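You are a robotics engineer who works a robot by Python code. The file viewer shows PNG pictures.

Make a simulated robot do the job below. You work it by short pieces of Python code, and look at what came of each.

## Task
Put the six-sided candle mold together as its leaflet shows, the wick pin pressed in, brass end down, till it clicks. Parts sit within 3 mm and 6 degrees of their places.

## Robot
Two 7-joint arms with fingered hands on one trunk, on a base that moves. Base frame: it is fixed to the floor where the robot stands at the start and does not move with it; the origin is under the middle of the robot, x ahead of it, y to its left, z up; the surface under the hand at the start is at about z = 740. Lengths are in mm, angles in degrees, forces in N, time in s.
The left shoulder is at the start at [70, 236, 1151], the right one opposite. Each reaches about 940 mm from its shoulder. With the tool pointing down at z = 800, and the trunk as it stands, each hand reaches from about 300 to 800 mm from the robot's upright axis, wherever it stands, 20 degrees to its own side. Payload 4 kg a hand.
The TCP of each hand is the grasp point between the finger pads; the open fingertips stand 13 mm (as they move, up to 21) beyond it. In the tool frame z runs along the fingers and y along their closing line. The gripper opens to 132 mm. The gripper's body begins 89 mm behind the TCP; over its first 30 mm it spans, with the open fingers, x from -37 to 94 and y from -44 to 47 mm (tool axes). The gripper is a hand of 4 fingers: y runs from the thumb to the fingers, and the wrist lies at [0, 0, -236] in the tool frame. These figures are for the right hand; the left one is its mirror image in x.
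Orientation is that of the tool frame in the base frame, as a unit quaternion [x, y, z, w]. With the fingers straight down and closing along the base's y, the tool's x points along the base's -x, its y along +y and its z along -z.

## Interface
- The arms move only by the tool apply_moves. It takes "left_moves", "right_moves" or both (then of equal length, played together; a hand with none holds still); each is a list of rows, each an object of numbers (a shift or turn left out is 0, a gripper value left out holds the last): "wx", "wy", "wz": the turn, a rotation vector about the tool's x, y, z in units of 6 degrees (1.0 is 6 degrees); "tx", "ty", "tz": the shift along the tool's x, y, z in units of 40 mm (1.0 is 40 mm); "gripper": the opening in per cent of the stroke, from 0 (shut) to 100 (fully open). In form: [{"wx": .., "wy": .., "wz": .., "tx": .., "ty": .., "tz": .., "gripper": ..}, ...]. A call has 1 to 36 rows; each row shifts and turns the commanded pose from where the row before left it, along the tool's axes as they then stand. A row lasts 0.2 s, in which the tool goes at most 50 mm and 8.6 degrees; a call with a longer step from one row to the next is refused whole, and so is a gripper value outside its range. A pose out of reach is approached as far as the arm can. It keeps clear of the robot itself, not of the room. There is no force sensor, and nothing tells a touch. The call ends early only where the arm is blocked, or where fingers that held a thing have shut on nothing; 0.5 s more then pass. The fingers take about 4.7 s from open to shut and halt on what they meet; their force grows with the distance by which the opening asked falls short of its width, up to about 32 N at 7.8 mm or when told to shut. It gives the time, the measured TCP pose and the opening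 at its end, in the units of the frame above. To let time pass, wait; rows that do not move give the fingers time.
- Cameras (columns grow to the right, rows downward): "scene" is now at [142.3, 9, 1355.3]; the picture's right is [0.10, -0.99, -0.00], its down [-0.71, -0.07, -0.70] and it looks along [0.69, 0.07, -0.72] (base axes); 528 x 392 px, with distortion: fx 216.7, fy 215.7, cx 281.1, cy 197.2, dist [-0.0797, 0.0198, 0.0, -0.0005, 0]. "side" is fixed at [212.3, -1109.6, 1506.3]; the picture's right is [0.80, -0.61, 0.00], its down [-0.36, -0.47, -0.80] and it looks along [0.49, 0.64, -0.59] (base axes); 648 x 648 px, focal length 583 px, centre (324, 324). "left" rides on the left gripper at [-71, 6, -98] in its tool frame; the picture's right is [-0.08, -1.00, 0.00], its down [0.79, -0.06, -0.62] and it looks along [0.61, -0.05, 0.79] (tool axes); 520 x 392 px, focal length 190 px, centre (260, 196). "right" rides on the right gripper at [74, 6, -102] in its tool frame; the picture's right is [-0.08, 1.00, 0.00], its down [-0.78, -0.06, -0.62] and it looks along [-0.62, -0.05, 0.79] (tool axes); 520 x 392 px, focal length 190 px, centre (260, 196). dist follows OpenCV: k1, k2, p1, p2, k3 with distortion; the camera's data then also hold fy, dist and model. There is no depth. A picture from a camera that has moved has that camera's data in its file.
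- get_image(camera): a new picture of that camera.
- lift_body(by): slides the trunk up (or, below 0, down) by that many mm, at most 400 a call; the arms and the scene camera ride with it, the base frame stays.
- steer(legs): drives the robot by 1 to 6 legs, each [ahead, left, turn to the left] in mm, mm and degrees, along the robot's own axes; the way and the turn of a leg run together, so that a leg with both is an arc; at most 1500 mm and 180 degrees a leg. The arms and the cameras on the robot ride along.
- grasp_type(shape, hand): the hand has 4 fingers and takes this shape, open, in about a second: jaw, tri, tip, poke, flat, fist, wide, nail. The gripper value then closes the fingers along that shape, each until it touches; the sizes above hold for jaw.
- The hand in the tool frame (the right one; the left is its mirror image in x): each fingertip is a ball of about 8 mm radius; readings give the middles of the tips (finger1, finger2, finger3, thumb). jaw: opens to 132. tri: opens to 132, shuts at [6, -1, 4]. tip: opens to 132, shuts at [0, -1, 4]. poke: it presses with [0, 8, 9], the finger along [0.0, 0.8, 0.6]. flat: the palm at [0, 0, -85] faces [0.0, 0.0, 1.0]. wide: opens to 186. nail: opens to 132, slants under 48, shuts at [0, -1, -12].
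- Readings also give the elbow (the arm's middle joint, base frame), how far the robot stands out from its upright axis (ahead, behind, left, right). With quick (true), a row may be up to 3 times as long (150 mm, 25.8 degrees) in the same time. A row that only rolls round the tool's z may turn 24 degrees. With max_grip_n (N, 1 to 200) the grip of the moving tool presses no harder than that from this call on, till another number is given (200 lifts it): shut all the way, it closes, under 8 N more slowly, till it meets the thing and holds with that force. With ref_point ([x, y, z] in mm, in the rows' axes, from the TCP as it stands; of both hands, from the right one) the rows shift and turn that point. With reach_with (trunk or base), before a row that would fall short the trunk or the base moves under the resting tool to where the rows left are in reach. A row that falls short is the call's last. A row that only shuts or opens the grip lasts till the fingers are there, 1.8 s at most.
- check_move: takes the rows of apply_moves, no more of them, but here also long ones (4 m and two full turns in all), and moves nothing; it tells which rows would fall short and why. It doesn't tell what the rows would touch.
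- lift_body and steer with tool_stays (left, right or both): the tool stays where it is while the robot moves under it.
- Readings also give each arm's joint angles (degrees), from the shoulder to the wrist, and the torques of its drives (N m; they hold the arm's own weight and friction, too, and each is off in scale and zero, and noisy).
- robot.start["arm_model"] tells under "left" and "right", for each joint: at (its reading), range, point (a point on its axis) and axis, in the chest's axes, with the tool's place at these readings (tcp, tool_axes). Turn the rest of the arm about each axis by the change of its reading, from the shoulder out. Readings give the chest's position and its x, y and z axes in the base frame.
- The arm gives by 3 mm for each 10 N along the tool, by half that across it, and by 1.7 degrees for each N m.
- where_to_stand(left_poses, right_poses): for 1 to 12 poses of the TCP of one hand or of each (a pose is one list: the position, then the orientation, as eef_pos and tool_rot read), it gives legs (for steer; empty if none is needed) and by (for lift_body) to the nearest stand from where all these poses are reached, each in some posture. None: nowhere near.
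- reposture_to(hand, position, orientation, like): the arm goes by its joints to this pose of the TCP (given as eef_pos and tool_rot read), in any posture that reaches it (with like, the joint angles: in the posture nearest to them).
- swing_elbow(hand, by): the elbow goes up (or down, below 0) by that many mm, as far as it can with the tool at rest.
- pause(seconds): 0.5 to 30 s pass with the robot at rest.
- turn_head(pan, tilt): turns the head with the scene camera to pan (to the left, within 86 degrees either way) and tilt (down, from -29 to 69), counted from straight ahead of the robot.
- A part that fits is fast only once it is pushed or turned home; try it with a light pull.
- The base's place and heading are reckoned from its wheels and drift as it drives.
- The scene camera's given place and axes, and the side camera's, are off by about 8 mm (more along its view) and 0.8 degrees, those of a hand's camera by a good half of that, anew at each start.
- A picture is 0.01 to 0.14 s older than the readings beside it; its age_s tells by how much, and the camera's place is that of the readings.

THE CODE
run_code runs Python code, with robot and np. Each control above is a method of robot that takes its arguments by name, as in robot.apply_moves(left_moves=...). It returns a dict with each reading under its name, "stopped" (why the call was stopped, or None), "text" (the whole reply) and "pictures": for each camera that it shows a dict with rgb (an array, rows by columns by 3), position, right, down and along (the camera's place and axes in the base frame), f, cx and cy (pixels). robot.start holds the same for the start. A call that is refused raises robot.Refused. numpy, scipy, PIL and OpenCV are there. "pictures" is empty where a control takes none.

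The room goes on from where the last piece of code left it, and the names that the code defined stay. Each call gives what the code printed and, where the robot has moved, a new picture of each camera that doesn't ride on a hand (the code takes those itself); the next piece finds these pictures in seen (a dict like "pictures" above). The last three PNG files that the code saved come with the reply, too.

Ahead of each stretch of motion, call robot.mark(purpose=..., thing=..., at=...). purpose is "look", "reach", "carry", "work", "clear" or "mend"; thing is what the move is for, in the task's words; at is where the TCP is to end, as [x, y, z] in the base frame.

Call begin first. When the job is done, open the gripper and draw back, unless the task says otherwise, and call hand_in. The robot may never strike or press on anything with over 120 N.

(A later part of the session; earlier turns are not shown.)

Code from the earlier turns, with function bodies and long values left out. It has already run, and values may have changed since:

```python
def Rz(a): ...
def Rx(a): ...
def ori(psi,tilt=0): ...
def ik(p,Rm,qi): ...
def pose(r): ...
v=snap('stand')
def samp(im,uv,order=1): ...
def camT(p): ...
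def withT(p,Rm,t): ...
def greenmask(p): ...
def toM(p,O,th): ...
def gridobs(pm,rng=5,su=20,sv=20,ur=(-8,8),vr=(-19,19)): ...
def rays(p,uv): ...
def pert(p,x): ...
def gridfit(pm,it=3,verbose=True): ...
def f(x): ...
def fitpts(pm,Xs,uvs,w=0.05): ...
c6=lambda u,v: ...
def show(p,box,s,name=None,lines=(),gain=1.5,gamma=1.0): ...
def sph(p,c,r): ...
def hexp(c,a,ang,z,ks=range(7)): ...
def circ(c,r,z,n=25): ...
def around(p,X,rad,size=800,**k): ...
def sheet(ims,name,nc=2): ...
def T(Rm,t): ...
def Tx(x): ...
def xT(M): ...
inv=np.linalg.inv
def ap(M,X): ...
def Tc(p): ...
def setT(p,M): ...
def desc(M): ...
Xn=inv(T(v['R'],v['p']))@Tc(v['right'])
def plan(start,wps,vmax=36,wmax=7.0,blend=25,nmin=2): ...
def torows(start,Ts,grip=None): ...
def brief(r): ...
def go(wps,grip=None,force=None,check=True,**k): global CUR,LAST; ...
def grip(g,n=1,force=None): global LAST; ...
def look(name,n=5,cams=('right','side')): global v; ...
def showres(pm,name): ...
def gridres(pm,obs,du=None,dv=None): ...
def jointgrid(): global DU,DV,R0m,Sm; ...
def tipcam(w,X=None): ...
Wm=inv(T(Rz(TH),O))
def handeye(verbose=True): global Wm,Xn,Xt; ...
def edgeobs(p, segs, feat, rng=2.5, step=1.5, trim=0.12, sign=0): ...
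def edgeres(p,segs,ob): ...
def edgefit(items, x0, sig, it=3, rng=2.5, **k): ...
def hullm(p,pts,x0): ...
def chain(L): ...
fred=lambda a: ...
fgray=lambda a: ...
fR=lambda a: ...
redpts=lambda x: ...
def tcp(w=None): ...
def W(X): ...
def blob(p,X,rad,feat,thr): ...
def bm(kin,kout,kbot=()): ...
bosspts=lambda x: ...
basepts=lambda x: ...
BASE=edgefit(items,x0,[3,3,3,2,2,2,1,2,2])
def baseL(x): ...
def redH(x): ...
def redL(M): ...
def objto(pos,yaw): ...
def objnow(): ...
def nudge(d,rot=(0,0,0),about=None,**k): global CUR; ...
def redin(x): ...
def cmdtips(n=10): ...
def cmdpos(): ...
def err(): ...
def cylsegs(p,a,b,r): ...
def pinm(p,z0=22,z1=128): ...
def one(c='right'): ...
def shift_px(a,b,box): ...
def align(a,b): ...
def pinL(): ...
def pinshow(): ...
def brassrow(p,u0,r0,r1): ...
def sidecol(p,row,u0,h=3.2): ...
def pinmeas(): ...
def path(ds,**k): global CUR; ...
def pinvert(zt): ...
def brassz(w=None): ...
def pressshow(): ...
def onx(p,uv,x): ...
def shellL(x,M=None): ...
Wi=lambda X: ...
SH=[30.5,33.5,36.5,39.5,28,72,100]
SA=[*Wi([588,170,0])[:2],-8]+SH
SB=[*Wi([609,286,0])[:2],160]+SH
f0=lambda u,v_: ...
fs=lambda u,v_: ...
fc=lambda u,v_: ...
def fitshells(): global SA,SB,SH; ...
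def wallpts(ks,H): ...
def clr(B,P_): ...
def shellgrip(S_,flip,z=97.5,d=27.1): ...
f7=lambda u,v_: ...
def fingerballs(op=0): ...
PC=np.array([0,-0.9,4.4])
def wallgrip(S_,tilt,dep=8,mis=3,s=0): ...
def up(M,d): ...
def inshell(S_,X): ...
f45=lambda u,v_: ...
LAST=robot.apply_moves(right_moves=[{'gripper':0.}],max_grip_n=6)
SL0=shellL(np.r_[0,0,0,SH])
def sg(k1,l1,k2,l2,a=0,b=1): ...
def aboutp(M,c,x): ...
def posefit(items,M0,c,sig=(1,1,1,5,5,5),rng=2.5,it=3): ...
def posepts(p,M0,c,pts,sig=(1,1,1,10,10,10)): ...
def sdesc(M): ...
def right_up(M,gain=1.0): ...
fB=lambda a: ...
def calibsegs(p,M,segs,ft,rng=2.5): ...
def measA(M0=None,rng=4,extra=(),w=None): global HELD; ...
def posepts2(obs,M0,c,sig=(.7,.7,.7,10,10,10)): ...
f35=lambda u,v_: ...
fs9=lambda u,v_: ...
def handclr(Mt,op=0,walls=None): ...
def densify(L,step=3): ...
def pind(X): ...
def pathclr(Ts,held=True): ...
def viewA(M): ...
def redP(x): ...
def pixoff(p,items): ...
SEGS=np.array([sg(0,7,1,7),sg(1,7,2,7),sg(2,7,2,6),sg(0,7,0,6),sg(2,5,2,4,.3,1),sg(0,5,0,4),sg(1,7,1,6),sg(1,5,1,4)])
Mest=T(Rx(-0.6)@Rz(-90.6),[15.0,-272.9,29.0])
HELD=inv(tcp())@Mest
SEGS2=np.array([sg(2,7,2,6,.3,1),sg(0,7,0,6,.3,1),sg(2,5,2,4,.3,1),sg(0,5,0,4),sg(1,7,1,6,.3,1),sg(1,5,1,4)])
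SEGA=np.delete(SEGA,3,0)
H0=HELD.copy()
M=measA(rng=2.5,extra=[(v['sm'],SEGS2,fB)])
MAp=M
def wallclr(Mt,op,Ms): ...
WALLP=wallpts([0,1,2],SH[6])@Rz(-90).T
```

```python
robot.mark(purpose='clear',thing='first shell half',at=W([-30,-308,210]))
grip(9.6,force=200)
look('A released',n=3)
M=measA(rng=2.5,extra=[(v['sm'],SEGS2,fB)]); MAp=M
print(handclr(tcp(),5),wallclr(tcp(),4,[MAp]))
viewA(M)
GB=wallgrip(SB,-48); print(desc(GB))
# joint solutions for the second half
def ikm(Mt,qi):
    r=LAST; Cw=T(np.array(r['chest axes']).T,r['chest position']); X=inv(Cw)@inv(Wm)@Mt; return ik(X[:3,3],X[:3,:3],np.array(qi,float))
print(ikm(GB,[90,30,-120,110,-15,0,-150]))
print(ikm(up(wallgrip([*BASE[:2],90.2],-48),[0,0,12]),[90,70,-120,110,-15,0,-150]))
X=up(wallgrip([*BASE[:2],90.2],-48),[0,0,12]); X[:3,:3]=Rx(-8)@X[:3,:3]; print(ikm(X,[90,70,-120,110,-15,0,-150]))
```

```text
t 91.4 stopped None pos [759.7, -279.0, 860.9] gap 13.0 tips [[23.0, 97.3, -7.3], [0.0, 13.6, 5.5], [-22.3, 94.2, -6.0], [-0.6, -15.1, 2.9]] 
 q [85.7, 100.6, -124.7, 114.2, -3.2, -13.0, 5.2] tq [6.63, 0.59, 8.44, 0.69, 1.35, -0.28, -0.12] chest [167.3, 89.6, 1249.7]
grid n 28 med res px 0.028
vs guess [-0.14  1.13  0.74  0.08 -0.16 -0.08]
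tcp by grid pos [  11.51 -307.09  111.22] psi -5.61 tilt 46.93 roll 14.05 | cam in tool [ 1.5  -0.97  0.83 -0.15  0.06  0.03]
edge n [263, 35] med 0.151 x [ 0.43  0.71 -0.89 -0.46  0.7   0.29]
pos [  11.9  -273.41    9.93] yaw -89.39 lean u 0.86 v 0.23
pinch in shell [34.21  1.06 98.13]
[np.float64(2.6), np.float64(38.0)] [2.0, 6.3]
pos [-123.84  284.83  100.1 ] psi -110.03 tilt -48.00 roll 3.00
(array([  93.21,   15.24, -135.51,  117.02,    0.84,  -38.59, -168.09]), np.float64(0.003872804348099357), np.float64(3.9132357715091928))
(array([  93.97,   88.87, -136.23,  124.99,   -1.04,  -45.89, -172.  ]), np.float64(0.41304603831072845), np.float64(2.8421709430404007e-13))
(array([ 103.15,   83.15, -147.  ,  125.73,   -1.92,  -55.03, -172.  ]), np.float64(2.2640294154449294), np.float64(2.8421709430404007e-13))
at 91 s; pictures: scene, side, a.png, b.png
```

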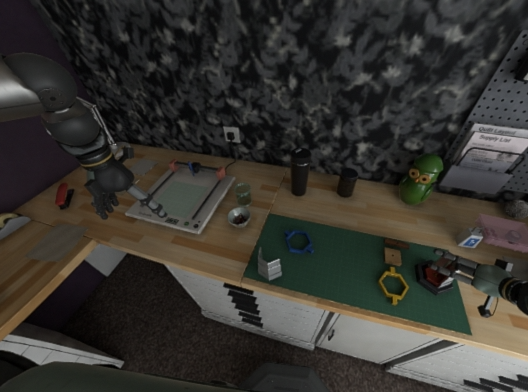

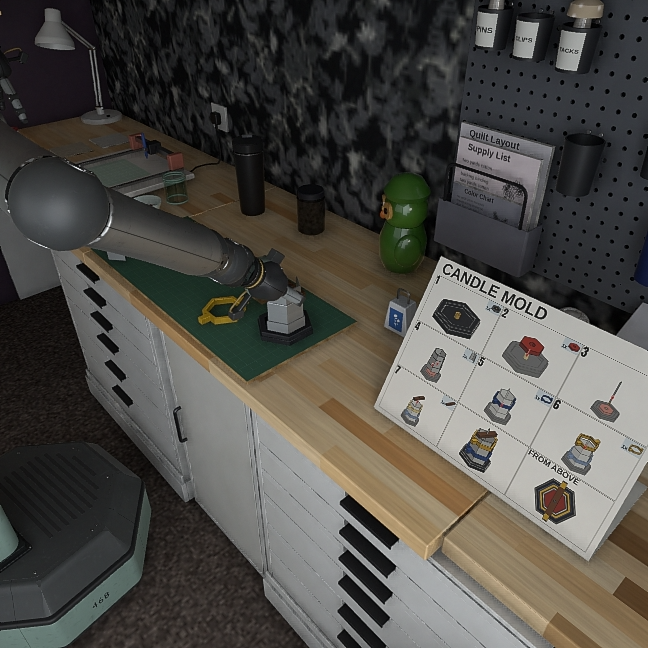

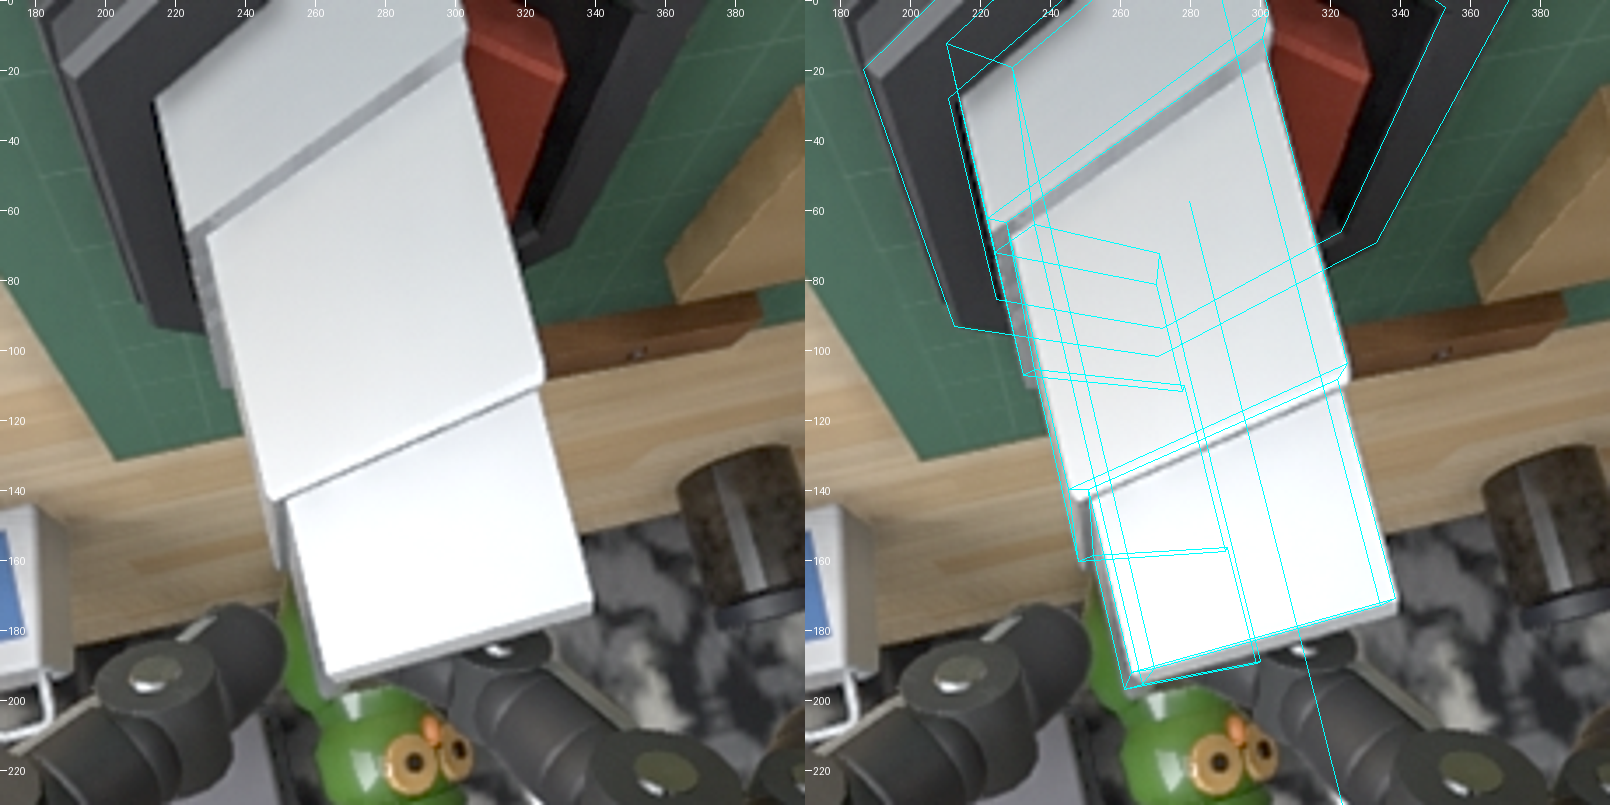

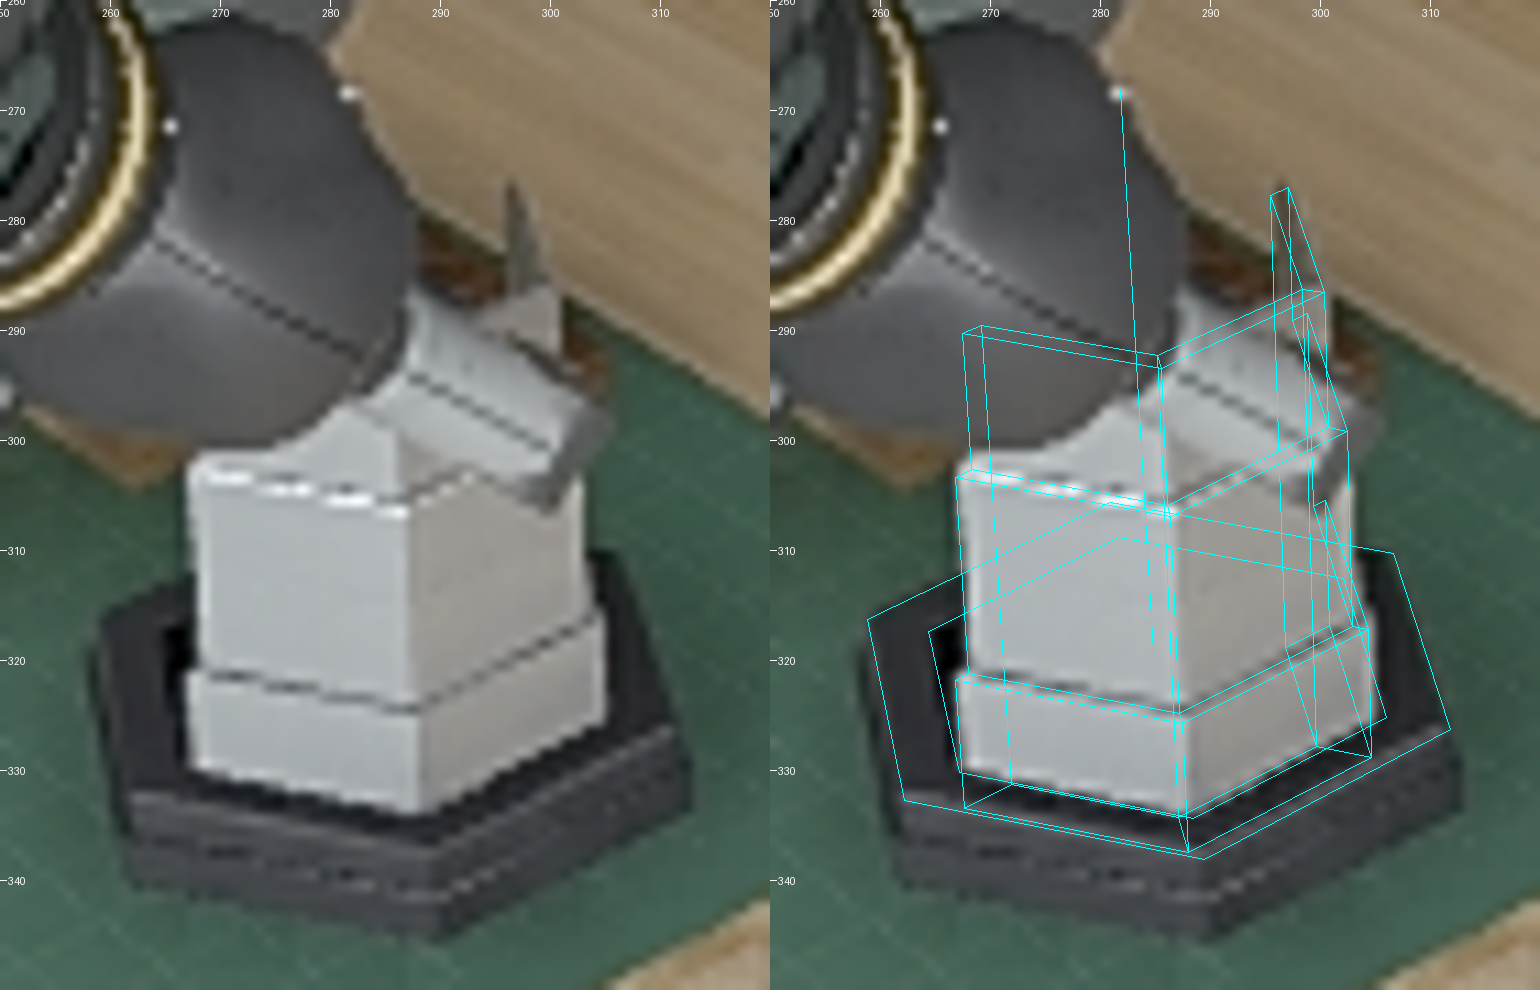

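```python
MAp=T(Rz(-89.65),[13.45,-273.3,12.1])
MBp=T(Rz(90.3),[13.6,-273.0,12.1])
def wallgrip2(S_,tilt,dep=8,mis=0,s=0):
    n=np.array([np.cos(np.radians(S_[2])),np.sin(np.radians(S_[2])),0]); Rg=ori(S_[2]-90,tilt)@Rx(mis); fw=Rz(-90)@n
    return T(Rg,np.array([S_[0],S_[1],SH[6]-dep])+n*(SH[0]+SH[1])/2+s*fw-Rg@PC)
SIDEP=wallpts([0,2],SH[6])@Rz(-90).T
Pw=np.vstack([ap(MAp,WALLP),ap(MBp,SIDEP)])
for roll in (2,6):
  print('roll',roll)
  for tilt in (30,34,38,42,46):
    row=[]
    for mis in (-2,0,2):
        X=up(wallgrip2([13.6,-273.0,90.3],tilt,mis=mis),[0,0,12.1]); X=aboutp(X,ap(X,PC),np.array([0,0,0,-roll,0,0.])); cs=[]
        for op in (-1.5,4):
            B=fingerballs(op)[1]; cs+=[handclr(X,op)[1],clr(np.c_[ap(X,B[:,:3]),B[:,3]],Pw)]
        row.append(np.array(cs).round(1))
    print(tilt,*row)
```

```text
roll 2
30 [ 2.7  7.4 -0.8 10.5] [ 3.5  7.1 -0.1 10. ] [4.4 6.7 0.7 9.6]
34 [3.9 6.6 0.1 9.4] [4.8 6.2 0.9 9. ] [5.7 5.9 1.7 8.7]
38 [4.9 5.3 0.9 8.2] [5.8 5.  1.5 7.8] [6.7 4.7 2.2 7.4]
42 [5.8 4.1 1.2 7. ] [6.7 3.7 1.9 6.5] [7.5 3.4 2.5 6.1]
46 [6.5 2.9 1.6 5.9] [7.3 2.4 2.2 5.3] [7.9 2.  2.8 4.8]
roll 6
30 [ 3.6  7.3 -0.  10.4] [ 4.6  6.9  0.8 10. ] [5.6 6.6 1.7 9.6]
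34 [4.8 6.5 0.8 9.7] [5.7 6.2 1.7 9.2] [6.7 5.8 2.5 8.8]
38 [5.8 5.6 1.5 8.5] [6.7 5.3 2.2 8.2] [7.6 4.9 2.9 7.9]
42 [6.6 4.4 1.8 7.4] [7.5 4.  2.5 6.9] [8.3 3.7 3.1 6.5]
46 [7.3 3.1 2.1 6.2] [7.9 2.8 2.7 5.7] [8.5 2.4 3.3 5.2]
at 91 s; pictures: none, as the robot has not moved
```

```python
G=wallgrip2(SB,38,s=0.5); print(desc(G))
CUR=tcp()
wps=[up(CUR,[-3,0,12]),up(CUR,[-25,0,95]),up(G,[0,-60,85]),up(G,[0,0,32])]
Ts=plan(CUR,wps,vmax=3,wmax=.55,blend=22); pc=pathclr(Ts,False); print(pc.min(0)[1:4],[ (handclr(m,5)[0],wallclr(m,4,[MAp])) for m in Ts[:10]])
Ts=plan(CUR,wps,vmax=42,wmax=7.7,blend=22); Ts=[up(CUR,[-1.2,0,5])]+Ts
rows=torows(CUR,Ts,lambda i,n:9.6 if i<5 else 15)
c=robot.check_move(right_moves=rows); print(len(rows),c['text'])
if c['text'].startswith('every row is in reach') and pc.min(0)[2]>4:
    robot.mark(purpose='reach',thing='second shell half of the mold',at=W(G[:3,3]))
    LAST=robot.apply_moves(right_moves=rows); CUR=Ts[-1]; brief(LAST)
    look('above B2'); err()
    show(v['pm'],(0,0,520,260),3,'a.png',shellL(SB),gamma=.7,gain=1.2)
    sheet([show(v['sm'],(250,260,320,350),9,None,l,gamma=.7,gain=1.2) for l in ([],shellL(SA,MAp))],'b.png')
```

```text
pos [-124.94  286.4   100.59] psi 69.97 tilt 38.00 roll -0.00
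[  6.    20.05 101.21] [(np.float64(2.8), [2.3, 6.0]), (np.float64(3.2), [2.4, 5.9]), (np.float64(3.7), [2.3, 6.0]), (np.float64(4.2), [2.6, 6.0]), (np.float64(4.7), [3.5, 6.0]), (np.float64(5.2), [5.0, 6.4]), (np.float64(5.7), [7.0, 7.3]), (np.float64(6.3), [9.2, 8.7]), (np.float64(6.8), [11.6, 10.4]), (np.float64(7.3), [14.1, 12.3])]
20 every row is in reach
right fingertips at the last pose, as now bent (base frame): [[477.0, 305.0, 872.0], [564.0, 307.0, 877.0], [489.0, 340.0, 899.0], [592.0, 299.0, 879.0]]
t 96.7 stopped None pos [578.1, 301.0, 881.9] gap 21.0 tips [[22.9, 101.6, -12.3], [0.5, 17.9, 4.6], [-23.6, 97.0, -8.4], [-0.1, -18.4, 3.2]] 
 q [84.5, 22.7, -107.3, 117.5, -38.4, -31.0, 18.9] tq [23.32, -0.65, 9.43, 1.1, 0.89, -0.51, -0.06] chest [166.8, 92.3, 1250.3]
grid n 59 med res px 0.048
vs guess [ 1.83 -0.11 -0.86 -0.11  0.18 -0.06]
tcp by grid pos [-124.57  285.11  132.75] psi 70.22 tilt 37.69 roll -0.25 | cam in tool [ 1.07 -0.51 -0.94  0.02  0.06  0.12]
actual-cmd [ 1.66 -0.64  0.51]
at 97 s; pictures: scene, side, a.png, b.png
```

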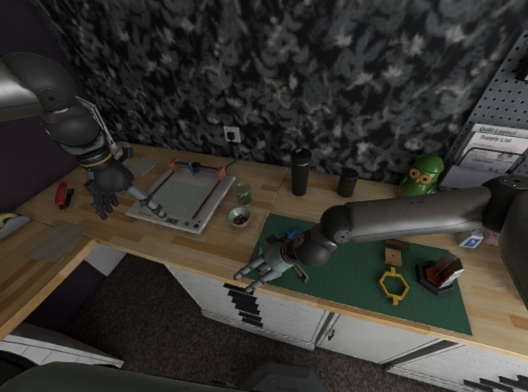

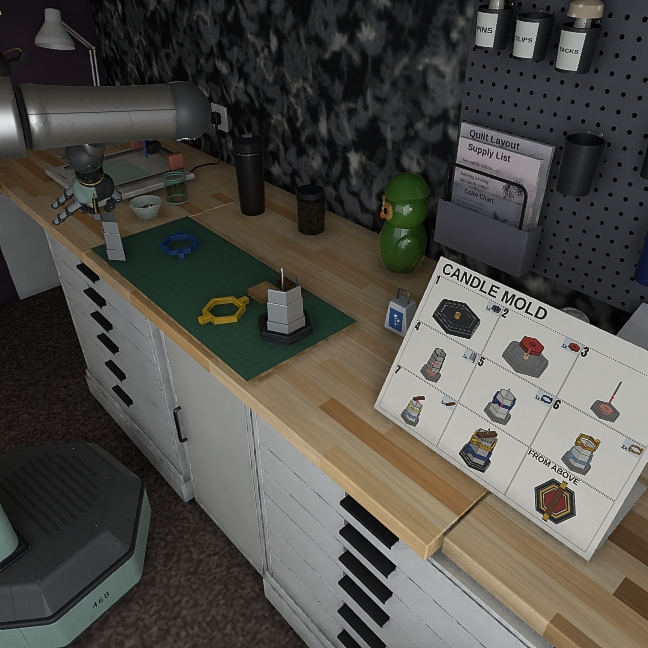

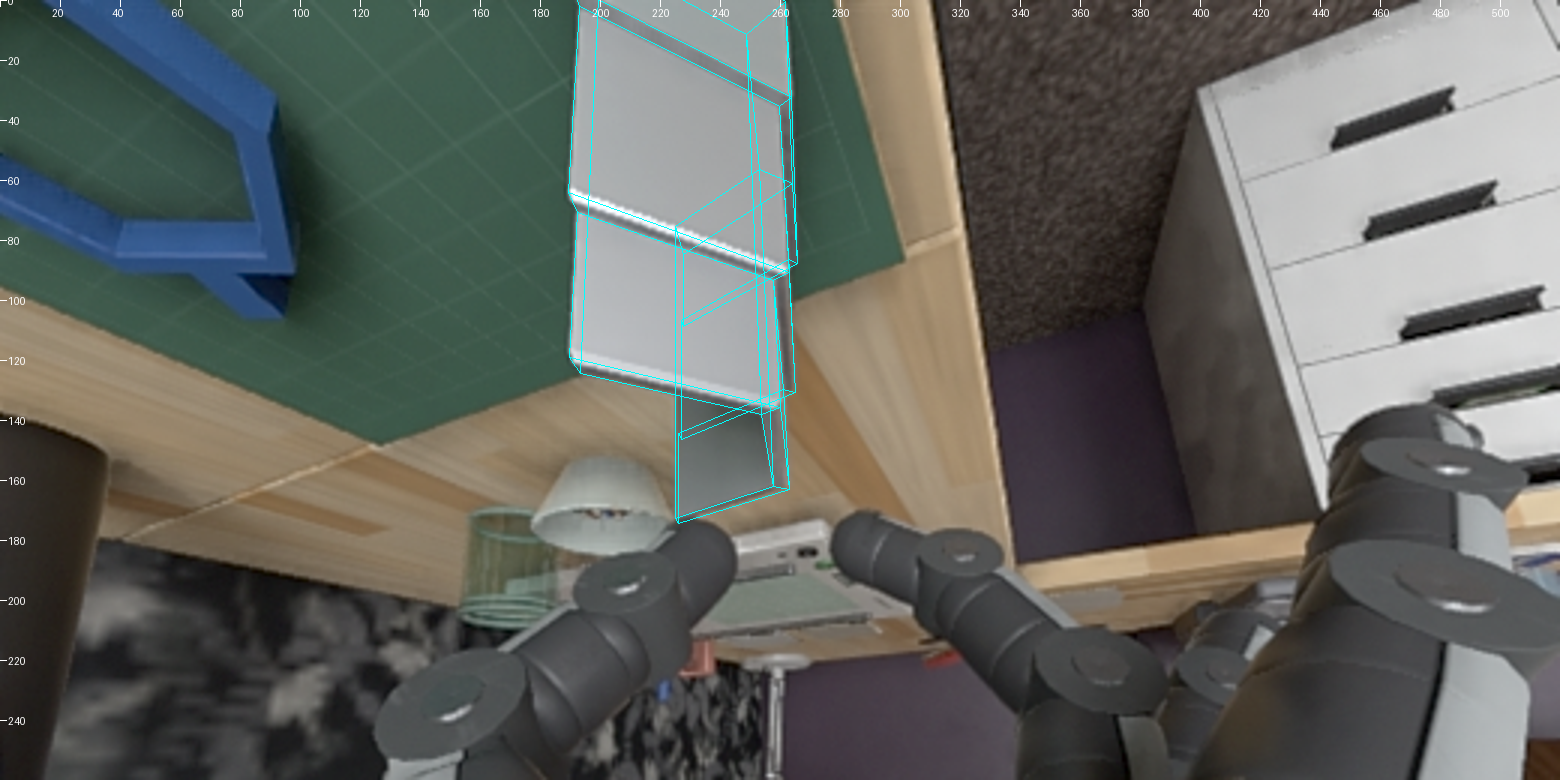

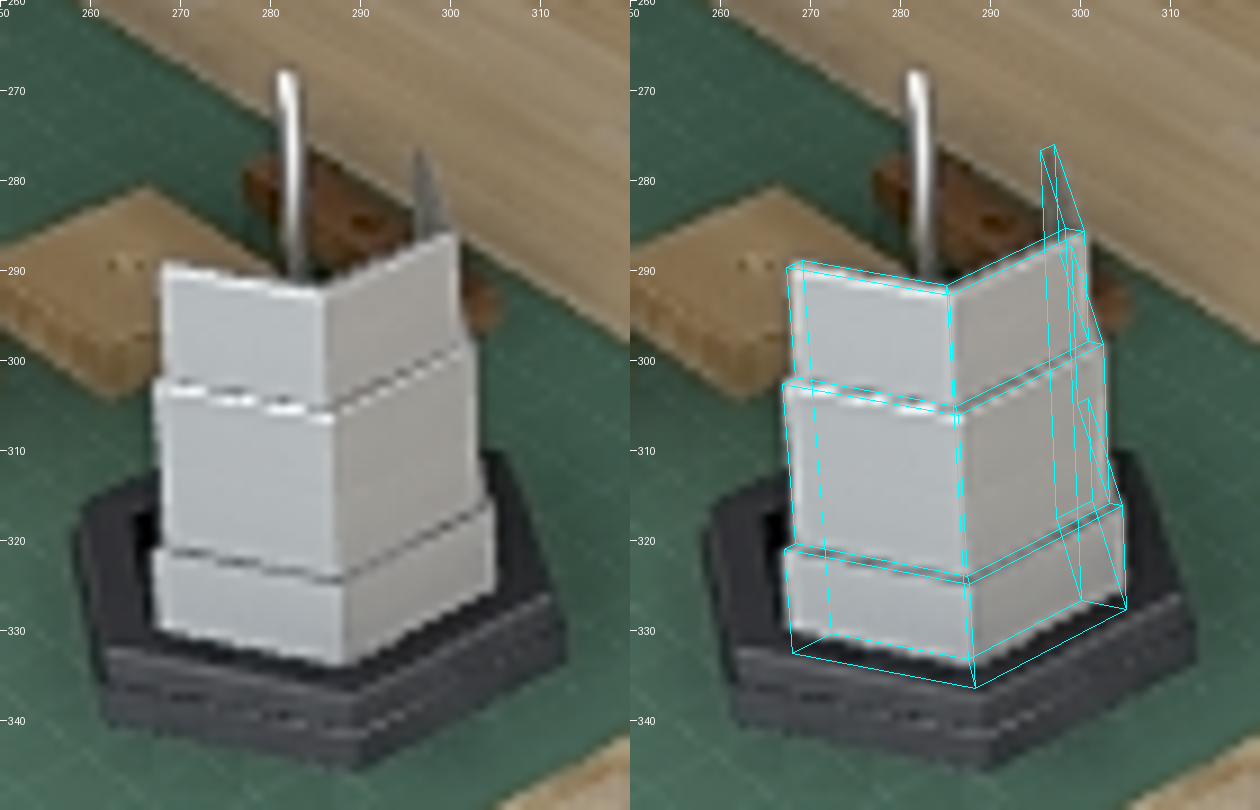

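```python
VB2=v
PC=np.array([0,0.0,4.4]); G=wallgrip2(SB,38,s=0.5)
CUR=tcp()
go([up(G,[0.5,-0.2,0.2])],vmax=14,check=False)
look('at B2'); err(); VB3=v
print('pinch in shell frame',inshell(SB,ap(tcp(),PC)),'by reading',inshell(SB,ap(Wm@T(v['R'],v['p']),PC)),'by cam',inshell(SB,ap(Wm@Tc(v['right'])@inv(Xn),PC)))
sheet([show(v['pm'],(150,0,320,230),4.5,None,l,gamma=.7,gain=1.2) for l in ([],shellL(SB))],'a.png')
```

```text
t 97.7 stopped None pos [577.8, 302.8, 849.7] gap 21.0 tips [[22.9, 101.6, -12.3], [0.5, 17.9, 4.6], [-23.6, 97.0, -8.4], [-0.1, -18.4, 3.2]] 
 q [80.9, 22.5, -110.2, 114.7, -32.4, -32.7, 13.1] tq [22.21, -0.47, 9.26, 1.65, 1.05, -0.7, -0.21] chest [166.7, 92.6, 1250.1]
grid n 51 med res px 0.035
vs guess [-1.81 -0.34  0.21 -0.07  0.1   0.06]
tcp by grid pos [-124.83  285.62  101.02] psi 70.33 tilt 38.27 roll -0.24 | cam in tool [ 1.57  0.74 -2.36  0.01  0.09  0.21]
actual-cmd [ 0.25 -1.24  0.29]
pinch in shell frame [32.6   0.17 97.56] by reading [33.35 -1.64 97.81] by cam [34.08  1.07 98.68]
at 98 s; pictures: scene, side, a.png
```

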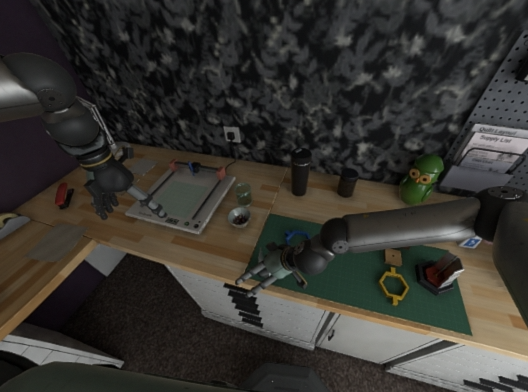

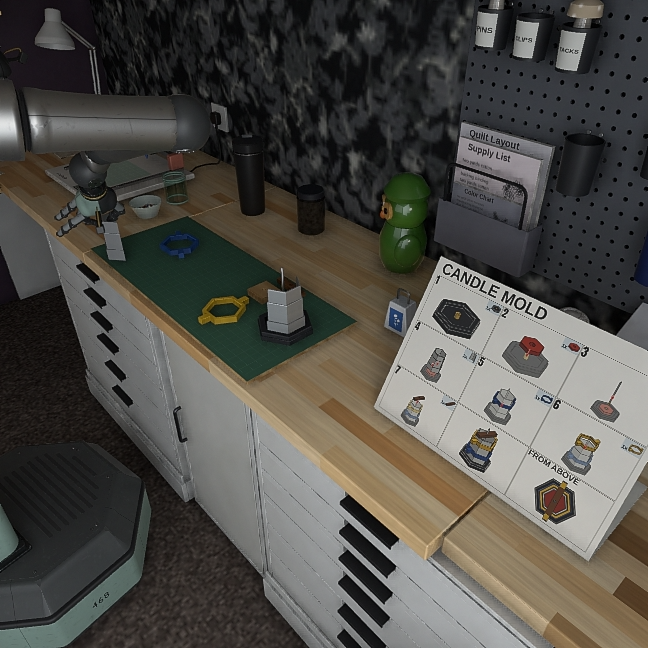

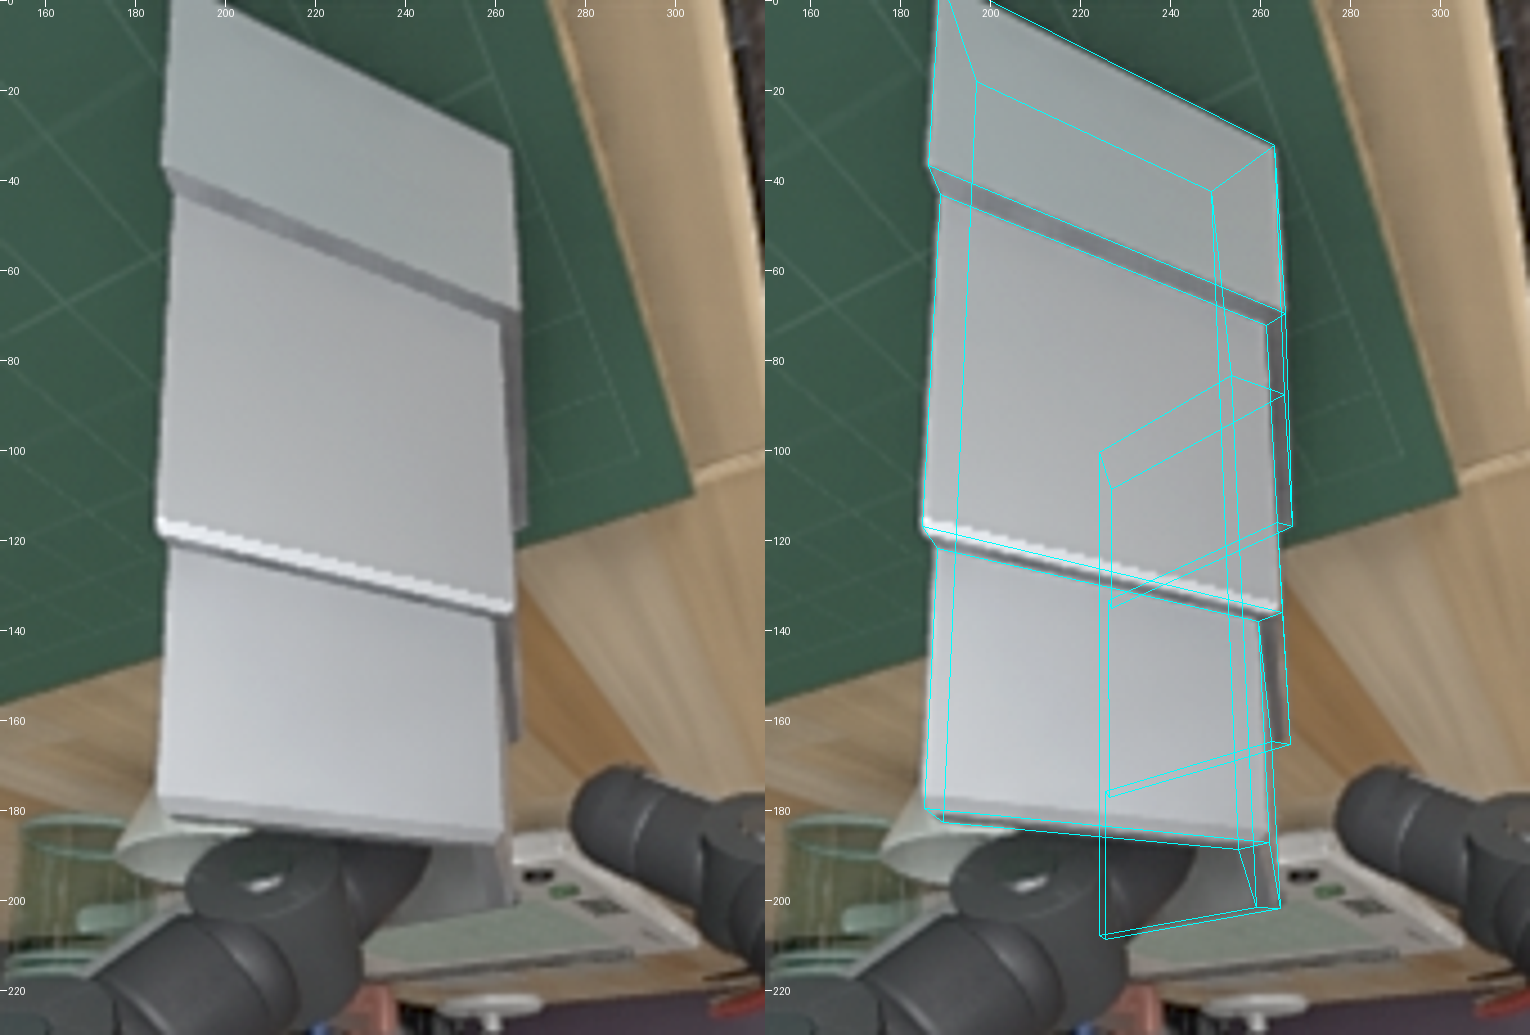

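```python
import inspect
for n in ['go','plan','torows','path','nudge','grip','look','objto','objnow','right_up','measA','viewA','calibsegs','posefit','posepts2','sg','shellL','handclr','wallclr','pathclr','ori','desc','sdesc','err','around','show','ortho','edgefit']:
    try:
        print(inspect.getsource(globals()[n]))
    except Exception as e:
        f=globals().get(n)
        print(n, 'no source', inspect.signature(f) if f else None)
print(SEGA)
```

```text
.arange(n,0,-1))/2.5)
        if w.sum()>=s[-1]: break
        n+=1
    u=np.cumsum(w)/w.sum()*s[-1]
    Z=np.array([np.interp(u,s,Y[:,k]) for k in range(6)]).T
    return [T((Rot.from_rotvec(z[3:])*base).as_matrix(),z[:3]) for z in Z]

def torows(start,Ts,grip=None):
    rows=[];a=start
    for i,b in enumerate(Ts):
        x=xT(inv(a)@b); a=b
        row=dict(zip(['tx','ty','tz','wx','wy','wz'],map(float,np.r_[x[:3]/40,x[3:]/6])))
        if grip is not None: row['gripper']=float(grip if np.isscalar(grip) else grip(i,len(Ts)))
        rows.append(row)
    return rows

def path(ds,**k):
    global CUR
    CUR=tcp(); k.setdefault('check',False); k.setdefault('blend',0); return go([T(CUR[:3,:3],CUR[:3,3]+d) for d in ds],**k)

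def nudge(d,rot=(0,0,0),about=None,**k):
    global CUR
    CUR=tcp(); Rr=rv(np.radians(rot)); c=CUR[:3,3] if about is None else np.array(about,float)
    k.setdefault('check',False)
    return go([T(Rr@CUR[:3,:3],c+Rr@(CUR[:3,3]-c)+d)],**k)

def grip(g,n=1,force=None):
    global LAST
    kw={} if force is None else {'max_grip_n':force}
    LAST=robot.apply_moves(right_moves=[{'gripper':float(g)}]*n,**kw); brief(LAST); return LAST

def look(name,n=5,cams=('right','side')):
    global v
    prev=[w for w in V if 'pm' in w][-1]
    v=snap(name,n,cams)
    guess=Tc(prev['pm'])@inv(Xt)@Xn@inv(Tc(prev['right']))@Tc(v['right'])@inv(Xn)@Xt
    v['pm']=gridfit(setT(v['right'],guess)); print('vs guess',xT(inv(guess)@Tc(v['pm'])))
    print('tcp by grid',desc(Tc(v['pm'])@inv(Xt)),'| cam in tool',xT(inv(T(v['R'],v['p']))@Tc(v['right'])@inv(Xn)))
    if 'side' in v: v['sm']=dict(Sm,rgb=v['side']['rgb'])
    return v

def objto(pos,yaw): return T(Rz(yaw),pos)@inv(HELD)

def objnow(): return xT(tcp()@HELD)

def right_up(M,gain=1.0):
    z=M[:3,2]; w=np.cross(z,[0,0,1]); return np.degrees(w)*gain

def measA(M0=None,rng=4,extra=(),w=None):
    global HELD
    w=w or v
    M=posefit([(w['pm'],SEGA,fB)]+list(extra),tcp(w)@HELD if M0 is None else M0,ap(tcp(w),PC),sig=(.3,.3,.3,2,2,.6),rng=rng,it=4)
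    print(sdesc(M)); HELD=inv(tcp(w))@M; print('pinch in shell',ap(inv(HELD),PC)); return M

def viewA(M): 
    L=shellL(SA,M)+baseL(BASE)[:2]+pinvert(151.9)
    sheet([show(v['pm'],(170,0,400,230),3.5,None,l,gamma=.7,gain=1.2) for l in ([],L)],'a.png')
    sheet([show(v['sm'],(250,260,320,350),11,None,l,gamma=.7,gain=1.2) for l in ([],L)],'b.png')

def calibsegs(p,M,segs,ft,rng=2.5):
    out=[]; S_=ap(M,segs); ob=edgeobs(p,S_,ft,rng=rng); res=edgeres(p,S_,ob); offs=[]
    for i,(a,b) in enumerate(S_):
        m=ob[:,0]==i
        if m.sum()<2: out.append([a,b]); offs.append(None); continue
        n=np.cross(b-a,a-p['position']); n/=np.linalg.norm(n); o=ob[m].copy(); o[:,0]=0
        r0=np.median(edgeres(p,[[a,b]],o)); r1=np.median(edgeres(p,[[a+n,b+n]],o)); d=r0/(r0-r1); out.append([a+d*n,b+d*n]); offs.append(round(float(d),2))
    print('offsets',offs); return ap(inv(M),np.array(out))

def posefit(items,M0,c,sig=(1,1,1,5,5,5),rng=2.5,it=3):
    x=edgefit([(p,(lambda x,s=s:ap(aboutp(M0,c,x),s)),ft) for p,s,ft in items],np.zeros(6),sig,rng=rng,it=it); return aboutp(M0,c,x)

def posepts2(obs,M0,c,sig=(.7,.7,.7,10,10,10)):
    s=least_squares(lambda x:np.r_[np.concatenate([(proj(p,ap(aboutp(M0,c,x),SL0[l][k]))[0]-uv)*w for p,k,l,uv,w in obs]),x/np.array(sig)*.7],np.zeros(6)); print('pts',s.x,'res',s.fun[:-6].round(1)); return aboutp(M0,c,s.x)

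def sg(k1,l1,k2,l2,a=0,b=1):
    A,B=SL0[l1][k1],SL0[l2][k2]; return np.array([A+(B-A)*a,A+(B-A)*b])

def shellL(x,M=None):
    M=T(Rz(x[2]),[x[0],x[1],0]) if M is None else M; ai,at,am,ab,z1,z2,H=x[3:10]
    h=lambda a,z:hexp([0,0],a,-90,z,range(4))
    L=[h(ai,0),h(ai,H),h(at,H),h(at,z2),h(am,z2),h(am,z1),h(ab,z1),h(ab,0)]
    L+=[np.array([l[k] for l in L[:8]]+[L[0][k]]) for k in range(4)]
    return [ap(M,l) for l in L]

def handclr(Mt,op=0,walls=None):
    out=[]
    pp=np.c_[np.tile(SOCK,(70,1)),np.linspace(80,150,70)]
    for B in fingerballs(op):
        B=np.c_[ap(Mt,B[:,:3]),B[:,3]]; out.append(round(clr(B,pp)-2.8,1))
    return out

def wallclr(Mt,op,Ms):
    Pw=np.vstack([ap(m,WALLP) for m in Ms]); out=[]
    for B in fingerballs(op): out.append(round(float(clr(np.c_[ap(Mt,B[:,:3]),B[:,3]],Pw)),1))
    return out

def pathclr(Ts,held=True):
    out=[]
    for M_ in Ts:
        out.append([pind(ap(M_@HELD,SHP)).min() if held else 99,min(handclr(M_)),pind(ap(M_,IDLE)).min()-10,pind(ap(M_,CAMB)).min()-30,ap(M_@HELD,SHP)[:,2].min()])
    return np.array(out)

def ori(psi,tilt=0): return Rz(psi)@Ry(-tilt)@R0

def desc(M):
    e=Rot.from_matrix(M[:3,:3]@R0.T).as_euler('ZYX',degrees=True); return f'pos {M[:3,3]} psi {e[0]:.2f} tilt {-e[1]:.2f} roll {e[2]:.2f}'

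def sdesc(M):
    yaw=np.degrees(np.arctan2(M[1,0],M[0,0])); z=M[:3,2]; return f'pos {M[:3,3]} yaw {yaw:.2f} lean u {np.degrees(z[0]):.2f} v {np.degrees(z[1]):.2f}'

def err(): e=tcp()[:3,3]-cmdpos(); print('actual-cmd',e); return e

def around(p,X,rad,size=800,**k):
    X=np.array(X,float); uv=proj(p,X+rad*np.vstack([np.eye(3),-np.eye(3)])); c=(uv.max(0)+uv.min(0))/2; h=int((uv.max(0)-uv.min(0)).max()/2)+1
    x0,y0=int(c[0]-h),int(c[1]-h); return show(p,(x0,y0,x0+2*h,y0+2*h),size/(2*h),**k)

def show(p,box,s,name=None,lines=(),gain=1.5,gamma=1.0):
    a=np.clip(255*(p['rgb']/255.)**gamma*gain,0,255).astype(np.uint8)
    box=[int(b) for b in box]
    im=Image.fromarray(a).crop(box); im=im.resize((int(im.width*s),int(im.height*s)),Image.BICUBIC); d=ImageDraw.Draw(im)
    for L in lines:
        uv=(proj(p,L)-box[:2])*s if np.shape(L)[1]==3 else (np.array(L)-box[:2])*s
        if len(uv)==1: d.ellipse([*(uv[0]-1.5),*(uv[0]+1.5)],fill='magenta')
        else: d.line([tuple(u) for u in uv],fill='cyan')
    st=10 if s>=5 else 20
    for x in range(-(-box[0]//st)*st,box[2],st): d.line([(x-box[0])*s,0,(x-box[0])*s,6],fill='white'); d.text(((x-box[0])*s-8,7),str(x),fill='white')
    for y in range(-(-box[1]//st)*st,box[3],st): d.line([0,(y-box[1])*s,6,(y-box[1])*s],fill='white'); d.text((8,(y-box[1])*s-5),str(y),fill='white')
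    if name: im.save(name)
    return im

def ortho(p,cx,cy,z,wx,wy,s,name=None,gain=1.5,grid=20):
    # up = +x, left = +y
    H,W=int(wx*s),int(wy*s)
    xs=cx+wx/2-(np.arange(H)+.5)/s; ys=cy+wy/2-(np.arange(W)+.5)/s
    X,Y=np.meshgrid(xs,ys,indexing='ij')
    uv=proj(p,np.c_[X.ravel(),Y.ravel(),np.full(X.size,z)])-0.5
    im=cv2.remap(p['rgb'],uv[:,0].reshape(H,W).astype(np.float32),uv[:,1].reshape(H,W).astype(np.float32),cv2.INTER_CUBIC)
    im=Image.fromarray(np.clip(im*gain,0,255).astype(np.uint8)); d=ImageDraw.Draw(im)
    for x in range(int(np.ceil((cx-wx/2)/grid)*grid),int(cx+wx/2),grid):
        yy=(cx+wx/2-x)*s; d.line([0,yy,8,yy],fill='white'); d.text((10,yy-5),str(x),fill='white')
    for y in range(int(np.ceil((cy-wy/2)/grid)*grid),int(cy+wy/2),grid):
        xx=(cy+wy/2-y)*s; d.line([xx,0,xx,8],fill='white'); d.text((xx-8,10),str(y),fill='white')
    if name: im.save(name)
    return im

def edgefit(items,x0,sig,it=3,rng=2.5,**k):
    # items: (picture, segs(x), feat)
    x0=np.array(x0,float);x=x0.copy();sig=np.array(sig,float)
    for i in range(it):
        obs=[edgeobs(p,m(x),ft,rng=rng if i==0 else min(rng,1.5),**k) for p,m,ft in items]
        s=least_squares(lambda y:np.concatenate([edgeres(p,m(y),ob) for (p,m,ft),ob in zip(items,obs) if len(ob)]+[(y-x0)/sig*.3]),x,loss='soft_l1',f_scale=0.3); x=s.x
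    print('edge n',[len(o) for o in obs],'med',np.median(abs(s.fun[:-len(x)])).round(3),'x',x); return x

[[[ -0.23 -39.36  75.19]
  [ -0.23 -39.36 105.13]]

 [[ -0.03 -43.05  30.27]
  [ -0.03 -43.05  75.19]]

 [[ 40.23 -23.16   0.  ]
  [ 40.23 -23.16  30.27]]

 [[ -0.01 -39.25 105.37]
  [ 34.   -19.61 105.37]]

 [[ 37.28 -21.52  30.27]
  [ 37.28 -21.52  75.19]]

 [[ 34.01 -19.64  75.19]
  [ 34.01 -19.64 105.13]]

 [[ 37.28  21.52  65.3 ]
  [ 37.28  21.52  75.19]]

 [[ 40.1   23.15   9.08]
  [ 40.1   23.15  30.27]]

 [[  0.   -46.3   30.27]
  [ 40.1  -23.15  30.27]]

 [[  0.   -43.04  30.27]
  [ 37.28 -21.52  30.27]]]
at 98 s; pictures: none, as the robot has not moved
```

```python
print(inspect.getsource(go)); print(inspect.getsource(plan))
print(SB, SA)
MB0=T(Rz(SB[2]),[SB[0],SB[1],0])
print(sdesc(MB0)); print(desc(tcp()))
sheet([show(VB3['pm'],(130,0,340,230),4,None,l,gamma=.7,gain=1.2) for l in ([],shellL(SA,MB0))],'a.png')
print(np.round(np.array(SL0)[:, :, :],1)[[2,4,6]])
```

```text
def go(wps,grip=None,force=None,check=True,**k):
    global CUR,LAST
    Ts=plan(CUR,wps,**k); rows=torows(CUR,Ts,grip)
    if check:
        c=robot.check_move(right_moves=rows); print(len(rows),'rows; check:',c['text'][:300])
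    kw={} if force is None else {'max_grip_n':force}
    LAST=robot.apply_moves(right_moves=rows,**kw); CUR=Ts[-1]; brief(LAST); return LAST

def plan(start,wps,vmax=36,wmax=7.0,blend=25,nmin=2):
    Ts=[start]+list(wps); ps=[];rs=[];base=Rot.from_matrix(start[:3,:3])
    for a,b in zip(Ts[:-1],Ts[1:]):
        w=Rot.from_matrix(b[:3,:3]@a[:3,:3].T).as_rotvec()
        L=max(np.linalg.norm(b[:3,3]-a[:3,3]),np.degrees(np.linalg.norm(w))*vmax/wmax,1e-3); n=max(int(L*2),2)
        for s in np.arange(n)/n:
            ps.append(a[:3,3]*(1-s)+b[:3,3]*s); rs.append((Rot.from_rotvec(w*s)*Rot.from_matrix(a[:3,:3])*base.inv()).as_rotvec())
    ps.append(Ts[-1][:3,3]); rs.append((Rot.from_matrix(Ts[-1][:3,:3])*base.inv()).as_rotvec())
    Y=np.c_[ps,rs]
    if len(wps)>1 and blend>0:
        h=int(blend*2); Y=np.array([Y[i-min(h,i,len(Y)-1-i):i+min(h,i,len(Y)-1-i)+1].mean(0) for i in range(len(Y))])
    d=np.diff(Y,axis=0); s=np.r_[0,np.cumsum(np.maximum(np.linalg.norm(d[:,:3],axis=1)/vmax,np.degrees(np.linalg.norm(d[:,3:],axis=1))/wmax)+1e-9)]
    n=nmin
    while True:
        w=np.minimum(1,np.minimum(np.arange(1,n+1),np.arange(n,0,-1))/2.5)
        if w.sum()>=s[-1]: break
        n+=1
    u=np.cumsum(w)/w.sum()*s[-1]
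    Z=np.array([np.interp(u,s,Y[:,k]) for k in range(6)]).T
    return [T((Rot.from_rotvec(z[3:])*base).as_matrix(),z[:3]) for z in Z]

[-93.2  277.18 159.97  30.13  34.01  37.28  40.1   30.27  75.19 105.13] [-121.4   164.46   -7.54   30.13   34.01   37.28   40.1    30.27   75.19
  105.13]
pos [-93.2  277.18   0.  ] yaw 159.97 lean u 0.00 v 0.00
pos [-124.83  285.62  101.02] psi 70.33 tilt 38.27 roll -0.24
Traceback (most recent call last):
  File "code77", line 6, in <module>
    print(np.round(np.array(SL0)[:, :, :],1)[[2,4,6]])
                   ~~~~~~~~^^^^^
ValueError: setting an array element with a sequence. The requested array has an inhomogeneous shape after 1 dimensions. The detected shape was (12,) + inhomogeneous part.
at 98 s; pictures: a.png
```

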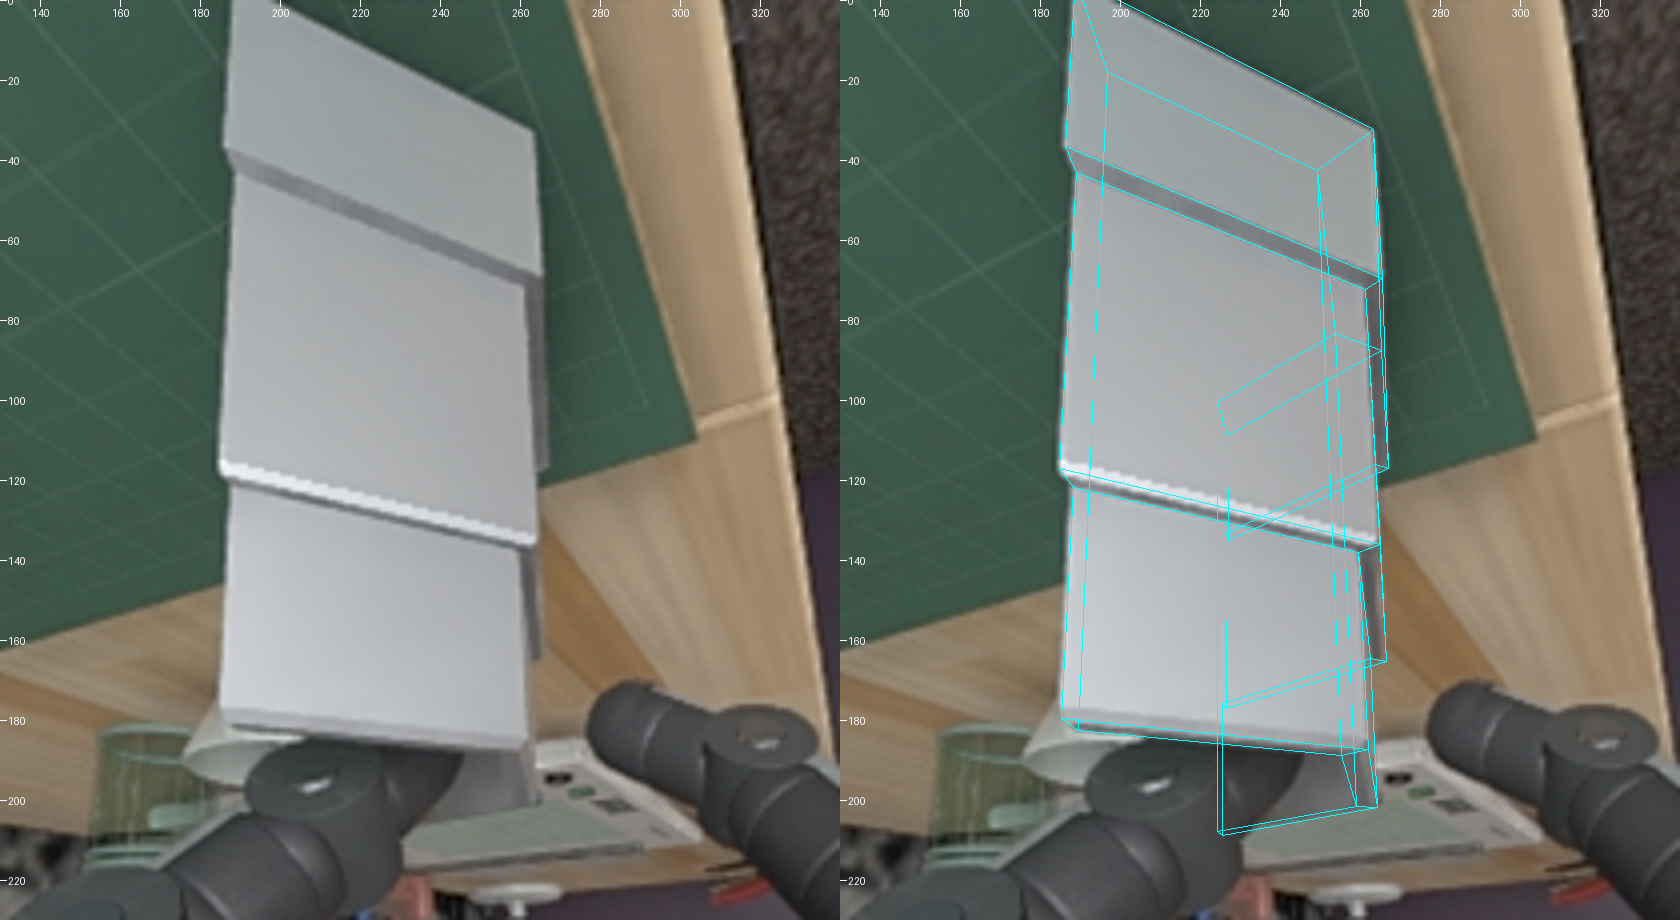

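```python
segsB=np.array([sg(3,3,3,2),sg(3,5,3,4),sg(3,7,3,6,.4,1),sg(2,7,2,6),sg(3,2,2,2,.3,1),sg(2,5,2,4),sg(2,3,2,2),sg(1,5,1,4,.6,1),sg(1,7,1,6,.1,1),sg(3,6,2,6),sg(3,5,2,5),sg(3,7,2,7,.3,1)])
SEGA_old=SEGA
SEGA=calibsegs(VB3['pm'],MB0,segsB,fB)
robot.mark(purpose='reach',thing='second shell half',at=W(tcp()[:3,3]))
grip(0,1,force=6)
grip(0,2,force=14)
HELD=inv(tcp())@MB0
look('B closed',5)
M=measA()
def viewB(M,box=(130,0,340,230)):
    sheet([show(v['pm'],box,4,None,l,gamma=.7,gain=1.2) for l in ([],shellL(SA,M))],'a.png')
viewB(M)
```

```text
offsets [-0.35, -0.19, -0.26, 0.04, -0.4, -0.18, 0.09, -1.1, 0.51, 0.06, 0.0, -0.38]
t 99.4 stopped None pos [577.7, 302.8, 849.7] gap 1.1 tips [[23.2, 95.4, -6.1], [0.1, 6.4, 4.9], [-23.0, 92.4, -3.4], [0.3, -9.5, 3.3]] 
 q [80.9, 22.5, -110.2, 114.8, -32.4, -32.7, 13.1] tq [22.39, -0.31, 9.86, 1.26, 1.0, -0.73, -0.08] chest [166.7, 92.6, 1250.0]
t 100.3 stopped None pos [578.0, 302.8, 849.5] gap 0.3 tips [[23.0, 81.8, 2.2], [0.5, 6.6, 5.2], [-23.1, 79.9, 2.2], [0.3, -9.5, 3.3]] 
 q [80.9, 22.5, -110.2, 114.7, -32.3, -32.6, 13.0] tq [22.91, -0.11, 9.41, 1.08, 0.94, -0.54, -0.16] chest [166.7, 92.6, 1250.0]
grid n 49 med res px 0.048
vs guess [ 0.03  0.07  0.12  0.01 -0.03  0.02]
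tcp by grid pos [-124.48  285.72  100.86] psi 70.28 tilt 38.28 roll -0.19 | cam in tool [ 1.53  0.67 -2.35  0.04  0.17  0.11]
edge n [307] med 0.105 x [ 0.01  0.01  0.13 -0.05 -0.06 -0.37]
pos [-92.89 277.03  -0.  ] yaw 159.58 lean u -0.02 v 0.03
pinch in shell [32.61  0.19 97.43]
at 100 s; pictures: scene, side, a.png
```

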